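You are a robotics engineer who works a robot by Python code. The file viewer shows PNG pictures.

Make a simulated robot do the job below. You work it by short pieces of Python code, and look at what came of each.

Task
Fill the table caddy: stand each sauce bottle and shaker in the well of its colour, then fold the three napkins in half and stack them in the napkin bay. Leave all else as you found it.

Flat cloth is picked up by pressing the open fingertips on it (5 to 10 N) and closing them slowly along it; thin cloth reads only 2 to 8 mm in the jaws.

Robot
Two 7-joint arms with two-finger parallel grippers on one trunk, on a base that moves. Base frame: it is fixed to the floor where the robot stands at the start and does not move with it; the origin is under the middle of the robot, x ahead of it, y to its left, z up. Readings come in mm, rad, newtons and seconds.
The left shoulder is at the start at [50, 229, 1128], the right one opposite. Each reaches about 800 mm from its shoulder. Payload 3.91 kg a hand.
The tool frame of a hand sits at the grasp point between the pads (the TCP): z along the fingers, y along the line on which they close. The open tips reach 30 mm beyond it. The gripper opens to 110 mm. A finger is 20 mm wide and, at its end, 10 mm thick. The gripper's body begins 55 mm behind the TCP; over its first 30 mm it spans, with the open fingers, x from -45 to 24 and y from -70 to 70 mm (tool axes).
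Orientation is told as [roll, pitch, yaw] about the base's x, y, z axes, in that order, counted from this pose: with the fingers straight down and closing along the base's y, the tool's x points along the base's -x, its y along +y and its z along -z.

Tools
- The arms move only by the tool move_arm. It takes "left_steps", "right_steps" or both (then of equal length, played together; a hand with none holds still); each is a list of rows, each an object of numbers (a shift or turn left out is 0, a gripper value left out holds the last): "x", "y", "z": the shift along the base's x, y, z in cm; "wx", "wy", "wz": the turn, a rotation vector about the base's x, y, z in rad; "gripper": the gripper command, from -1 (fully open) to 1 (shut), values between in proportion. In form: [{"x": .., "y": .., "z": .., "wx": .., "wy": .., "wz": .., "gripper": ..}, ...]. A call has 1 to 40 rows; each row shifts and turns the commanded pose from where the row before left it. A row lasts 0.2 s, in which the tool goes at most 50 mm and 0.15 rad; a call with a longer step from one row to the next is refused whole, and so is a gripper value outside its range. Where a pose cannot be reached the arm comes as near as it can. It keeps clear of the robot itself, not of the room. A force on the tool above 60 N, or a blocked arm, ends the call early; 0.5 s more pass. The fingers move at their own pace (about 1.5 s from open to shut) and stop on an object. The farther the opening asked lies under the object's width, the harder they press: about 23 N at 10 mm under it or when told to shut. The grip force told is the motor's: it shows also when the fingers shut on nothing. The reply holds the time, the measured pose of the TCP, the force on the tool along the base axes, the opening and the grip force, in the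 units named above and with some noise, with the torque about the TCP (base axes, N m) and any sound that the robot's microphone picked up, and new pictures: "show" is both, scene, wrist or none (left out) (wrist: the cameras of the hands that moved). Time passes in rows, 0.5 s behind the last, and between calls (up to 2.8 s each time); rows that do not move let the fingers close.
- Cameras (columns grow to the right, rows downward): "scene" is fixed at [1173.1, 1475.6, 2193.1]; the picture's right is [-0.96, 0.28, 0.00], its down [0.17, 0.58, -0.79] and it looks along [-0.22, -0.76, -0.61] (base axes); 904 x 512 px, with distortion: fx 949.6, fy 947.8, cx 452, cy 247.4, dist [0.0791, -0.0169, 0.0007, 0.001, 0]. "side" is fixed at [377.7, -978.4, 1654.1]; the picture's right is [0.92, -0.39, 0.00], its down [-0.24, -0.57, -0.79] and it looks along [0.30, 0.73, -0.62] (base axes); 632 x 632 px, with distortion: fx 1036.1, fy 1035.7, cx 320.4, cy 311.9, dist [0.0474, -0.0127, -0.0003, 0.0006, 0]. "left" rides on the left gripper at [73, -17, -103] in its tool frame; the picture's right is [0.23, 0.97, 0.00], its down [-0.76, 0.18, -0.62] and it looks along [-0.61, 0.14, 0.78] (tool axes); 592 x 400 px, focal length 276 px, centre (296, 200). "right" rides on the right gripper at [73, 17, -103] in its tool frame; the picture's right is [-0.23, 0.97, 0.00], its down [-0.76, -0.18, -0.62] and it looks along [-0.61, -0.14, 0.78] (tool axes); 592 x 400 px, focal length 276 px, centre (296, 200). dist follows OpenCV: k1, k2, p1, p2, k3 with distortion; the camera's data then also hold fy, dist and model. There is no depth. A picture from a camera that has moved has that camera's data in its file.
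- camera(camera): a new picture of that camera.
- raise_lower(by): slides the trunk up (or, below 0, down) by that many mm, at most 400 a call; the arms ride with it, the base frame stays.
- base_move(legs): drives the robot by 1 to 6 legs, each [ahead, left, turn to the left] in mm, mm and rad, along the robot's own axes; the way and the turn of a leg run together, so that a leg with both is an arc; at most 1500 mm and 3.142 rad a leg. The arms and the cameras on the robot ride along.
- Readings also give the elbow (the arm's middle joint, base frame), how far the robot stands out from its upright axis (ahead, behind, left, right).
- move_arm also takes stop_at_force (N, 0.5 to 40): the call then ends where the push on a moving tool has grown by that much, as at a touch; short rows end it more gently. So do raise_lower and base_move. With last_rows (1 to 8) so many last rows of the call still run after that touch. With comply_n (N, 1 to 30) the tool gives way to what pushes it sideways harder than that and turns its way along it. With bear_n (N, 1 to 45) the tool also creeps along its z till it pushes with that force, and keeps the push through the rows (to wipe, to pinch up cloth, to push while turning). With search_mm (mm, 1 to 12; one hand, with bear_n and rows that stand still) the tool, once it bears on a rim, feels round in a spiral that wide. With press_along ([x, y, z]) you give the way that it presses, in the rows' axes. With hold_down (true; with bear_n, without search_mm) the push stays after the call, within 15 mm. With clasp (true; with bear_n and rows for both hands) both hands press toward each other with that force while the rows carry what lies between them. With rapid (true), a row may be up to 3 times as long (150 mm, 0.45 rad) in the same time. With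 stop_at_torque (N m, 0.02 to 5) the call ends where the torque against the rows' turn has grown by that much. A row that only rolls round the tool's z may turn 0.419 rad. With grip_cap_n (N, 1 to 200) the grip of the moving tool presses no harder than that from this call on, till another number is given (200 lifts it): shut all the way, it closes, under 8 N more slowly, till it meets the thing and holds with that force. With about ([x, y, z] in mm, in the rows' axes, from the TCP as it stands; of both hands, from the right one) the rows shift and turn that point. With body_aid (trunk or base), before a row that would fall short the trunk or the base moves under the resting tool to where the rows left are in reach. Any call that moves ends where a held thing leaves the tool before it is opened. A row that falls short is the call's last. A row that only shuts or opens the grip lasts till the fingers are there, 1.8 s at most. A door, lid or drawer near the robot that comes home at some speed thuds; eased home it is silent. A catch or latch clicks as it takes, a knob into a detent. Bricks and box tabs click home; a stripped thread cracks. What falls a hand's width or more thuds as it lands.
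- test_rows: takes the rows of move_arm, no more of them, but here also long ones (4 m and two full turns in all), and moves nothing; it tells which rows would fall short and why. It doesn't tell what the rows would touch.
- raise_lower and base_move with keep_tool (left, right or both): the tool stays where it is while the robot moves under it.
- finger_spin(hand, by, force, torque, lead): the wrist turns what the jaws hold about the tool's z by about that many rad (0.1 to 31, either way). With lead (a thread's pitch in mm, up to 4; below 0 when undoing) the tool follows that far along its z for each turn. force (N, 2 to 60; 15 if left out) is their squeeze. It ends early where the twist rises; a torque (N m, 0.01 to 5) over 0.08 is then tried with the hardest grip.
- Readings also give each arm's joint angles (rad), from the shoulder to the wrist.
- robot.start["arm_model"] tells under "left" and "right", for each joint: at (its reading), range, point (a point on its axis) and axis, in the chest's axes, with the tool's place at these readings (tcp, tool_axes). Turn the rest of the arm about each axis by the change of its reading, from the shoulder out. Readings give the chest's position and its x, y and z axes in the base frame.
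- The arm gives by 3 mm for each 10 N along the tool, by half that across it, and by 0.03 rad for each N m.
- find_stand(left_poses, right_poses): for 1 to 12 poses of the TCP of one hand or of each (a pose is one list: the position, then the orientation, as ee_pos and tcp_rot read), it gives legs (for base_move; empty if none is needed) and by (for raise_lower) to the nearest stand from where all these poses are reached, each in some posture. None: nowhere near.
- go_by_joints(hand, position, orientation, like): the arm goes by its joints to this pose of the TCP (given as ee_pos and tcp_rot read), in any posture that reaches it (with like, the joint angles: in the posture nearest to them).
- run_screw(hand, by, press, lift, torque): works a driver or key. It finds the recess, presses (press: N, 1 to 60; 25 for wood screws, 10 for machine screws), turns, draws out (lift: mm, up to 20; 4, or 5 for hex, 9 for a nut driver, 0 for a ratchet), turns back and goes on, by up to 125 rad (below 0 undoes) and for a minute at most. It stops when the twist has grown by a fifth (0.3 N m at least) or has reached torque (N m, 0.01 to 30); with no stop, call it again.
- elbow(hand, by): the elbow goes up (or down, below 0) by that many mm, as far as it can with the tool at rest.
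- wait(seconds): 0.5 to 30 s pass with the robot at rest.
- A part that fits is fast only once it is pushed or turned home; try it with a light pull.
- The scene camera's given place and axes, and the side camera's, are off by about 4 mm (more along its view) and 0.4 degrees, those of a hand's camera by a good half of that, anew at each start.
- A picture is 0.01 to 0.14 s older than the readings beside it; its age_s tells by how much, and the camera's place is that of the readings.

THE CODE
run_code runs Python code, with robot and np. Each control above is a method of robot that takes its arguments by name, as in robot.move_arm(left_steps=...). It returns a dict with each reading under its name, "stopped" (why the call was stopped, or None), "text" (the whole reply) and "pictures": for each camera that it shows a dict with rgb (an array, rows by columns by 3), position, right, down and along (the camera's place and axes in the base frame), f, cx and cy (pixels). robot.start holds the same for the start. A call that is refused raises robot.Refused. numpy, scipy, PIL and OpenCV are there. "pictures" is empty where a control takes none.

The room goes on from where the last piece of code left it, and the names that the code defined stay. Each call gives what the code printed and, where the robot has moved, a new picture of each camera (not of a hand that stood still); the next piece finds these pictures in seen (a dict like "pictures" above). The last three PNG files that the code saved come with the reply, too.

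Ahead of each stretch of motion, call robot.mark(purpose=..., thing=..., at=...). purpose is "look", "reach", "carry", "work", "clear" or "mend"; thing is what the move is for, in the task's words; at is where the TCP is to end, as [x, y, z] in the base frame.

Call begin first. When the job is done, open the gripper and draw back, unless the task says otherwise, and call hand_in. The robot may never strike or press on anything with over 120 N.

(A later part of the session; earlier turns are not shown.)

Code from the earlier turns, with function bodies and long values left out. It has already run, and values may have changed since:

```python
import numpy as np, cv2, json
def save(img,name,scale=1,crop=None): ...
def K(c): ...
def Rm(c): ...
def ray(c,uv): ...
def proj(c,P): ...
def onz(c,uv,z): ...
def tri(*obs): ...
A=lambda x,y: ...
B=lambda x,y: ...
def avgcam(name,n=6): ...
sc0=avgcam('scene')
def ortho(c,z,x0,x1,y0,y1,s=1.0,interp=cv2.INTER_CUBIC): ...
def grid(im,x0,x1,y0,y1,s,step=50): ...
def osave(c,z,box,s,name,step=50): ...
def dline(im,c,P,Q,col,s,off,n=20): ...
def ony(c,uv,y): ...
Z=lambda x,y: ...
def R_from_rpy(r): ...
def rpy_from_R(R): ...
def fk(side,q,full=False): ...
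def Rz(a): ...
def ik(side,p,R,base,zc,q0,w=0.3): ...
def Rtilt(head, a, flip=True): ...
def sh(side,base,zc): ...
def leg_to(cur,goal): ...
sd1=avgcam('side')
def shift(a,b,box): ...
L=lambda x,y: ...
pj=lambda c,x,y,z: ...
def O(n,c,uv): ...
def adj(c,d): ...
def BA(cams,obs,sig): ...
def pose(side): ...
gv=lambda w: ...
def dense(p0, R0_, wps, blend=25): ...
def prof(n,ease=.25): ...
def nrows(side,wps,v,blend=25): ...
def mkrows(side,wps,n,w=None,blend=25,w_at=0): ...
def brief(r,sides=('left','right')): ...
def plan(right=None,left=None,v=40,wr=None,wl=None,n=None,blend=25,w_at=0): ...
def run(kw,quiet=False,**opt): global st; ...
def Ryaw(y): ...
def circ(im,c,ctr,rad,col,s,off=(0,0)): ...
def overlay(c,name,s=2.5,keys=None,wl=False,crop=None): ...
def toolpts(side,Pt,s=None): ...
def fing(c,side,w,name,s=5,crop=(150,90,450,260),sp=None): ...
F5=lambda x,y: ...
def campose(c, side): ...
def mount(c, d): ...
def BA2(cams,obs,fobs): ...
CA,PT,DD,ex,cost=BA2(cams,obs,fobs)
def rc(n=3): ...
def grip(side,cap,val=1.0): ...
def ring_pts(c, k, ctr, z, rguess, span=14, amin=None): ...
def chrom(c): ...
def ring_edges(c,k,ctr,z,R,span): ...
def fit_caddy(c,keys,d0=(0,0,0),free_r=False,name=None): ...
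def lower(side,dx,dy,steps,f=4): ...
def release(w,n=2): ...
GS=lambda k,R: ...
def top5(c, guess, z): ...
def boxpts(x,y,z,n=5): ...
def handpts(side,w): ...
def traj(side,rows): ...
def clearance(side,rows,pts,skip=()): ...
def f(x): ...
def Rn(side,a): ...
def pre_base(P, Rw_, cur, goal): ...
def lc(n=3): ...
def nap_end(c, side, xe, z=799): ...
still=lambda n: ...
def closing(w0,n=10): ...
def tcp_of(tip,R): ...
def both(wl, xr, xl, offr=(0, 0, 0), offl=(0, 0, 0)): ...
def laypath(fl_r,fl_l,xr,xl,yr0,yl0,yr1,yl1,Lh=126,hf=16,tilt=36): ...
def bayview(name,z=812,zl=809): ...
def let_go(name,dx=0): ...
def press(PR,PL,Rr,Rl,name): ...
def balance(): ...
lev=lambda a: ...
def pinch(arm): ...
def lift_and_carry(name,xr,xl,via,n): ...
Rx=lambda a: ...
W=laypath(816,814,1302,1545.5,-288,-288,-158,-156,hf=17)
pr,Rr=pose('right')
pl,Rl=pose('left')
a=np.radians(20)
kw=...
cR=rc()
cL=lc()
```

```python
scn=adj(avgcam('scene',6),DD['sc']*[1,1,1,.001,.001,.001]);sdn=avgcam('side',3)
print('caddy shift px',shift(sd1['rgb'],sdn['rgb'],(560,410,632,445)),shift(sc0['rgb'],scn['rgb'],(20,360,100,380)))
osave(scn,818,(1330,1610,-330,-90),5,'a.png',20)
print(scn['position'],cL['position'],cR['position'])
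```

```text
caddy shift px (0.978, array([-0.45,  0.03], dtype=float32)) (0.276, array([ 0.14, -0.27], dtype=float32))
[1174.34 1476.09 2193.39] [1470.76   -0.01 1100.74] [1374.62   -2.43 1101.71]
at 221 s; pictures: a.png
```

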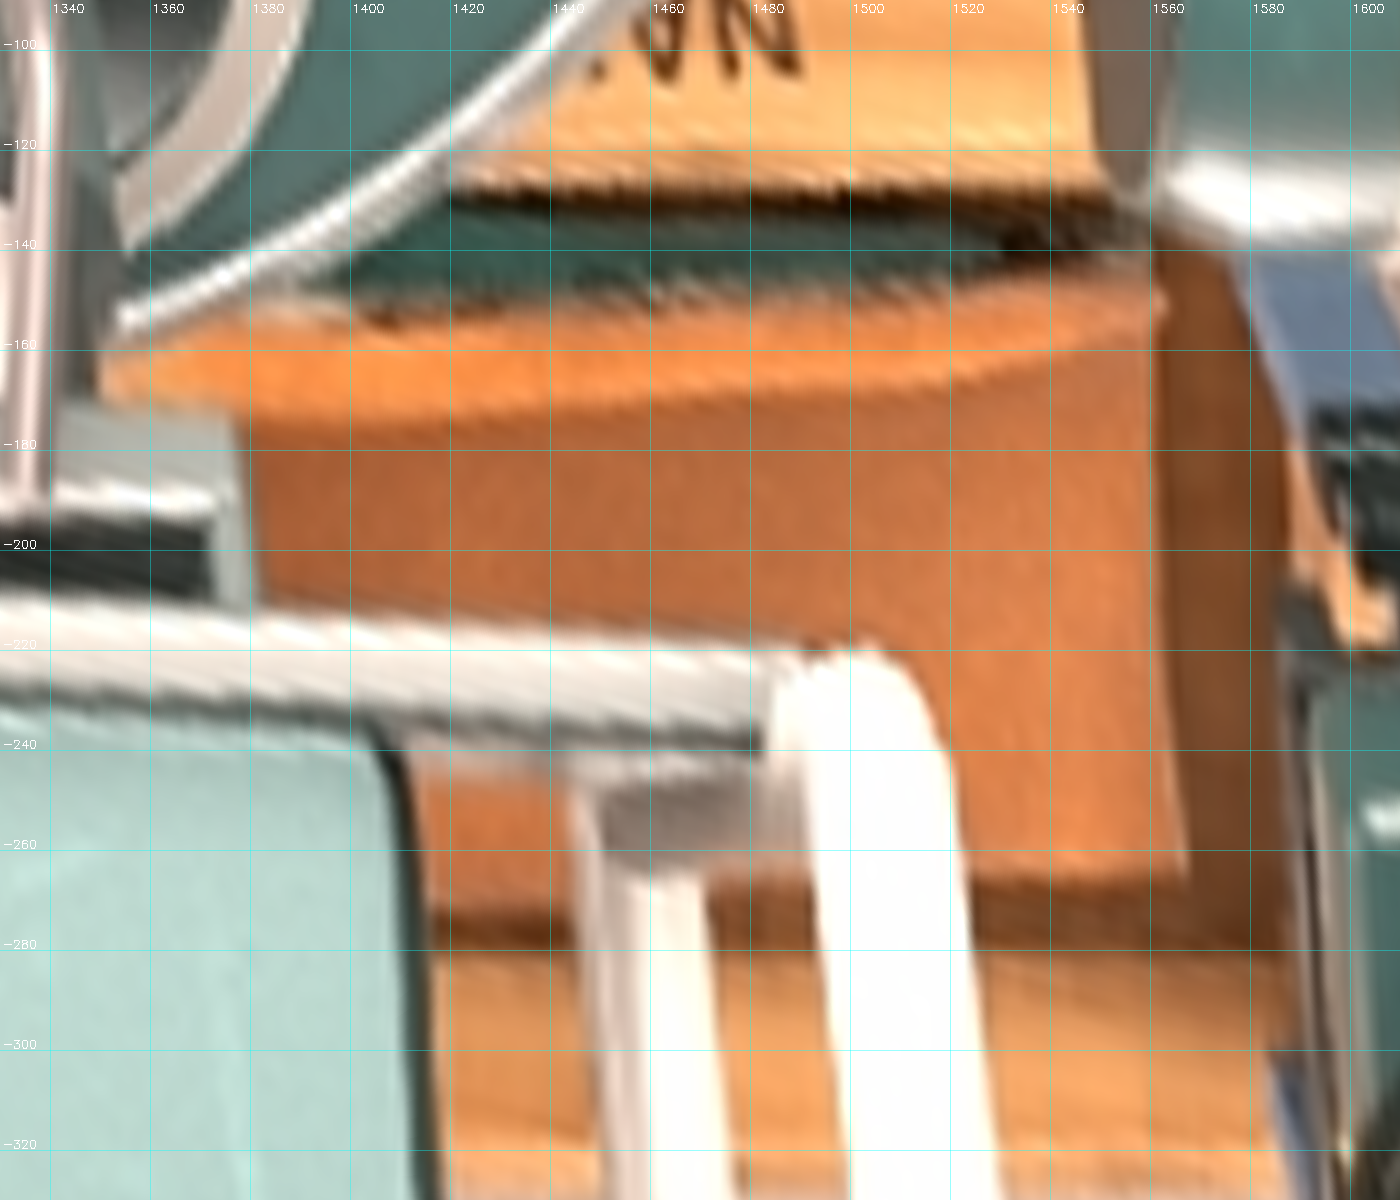

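Request:
hand_in()

```text
Handed in.
```

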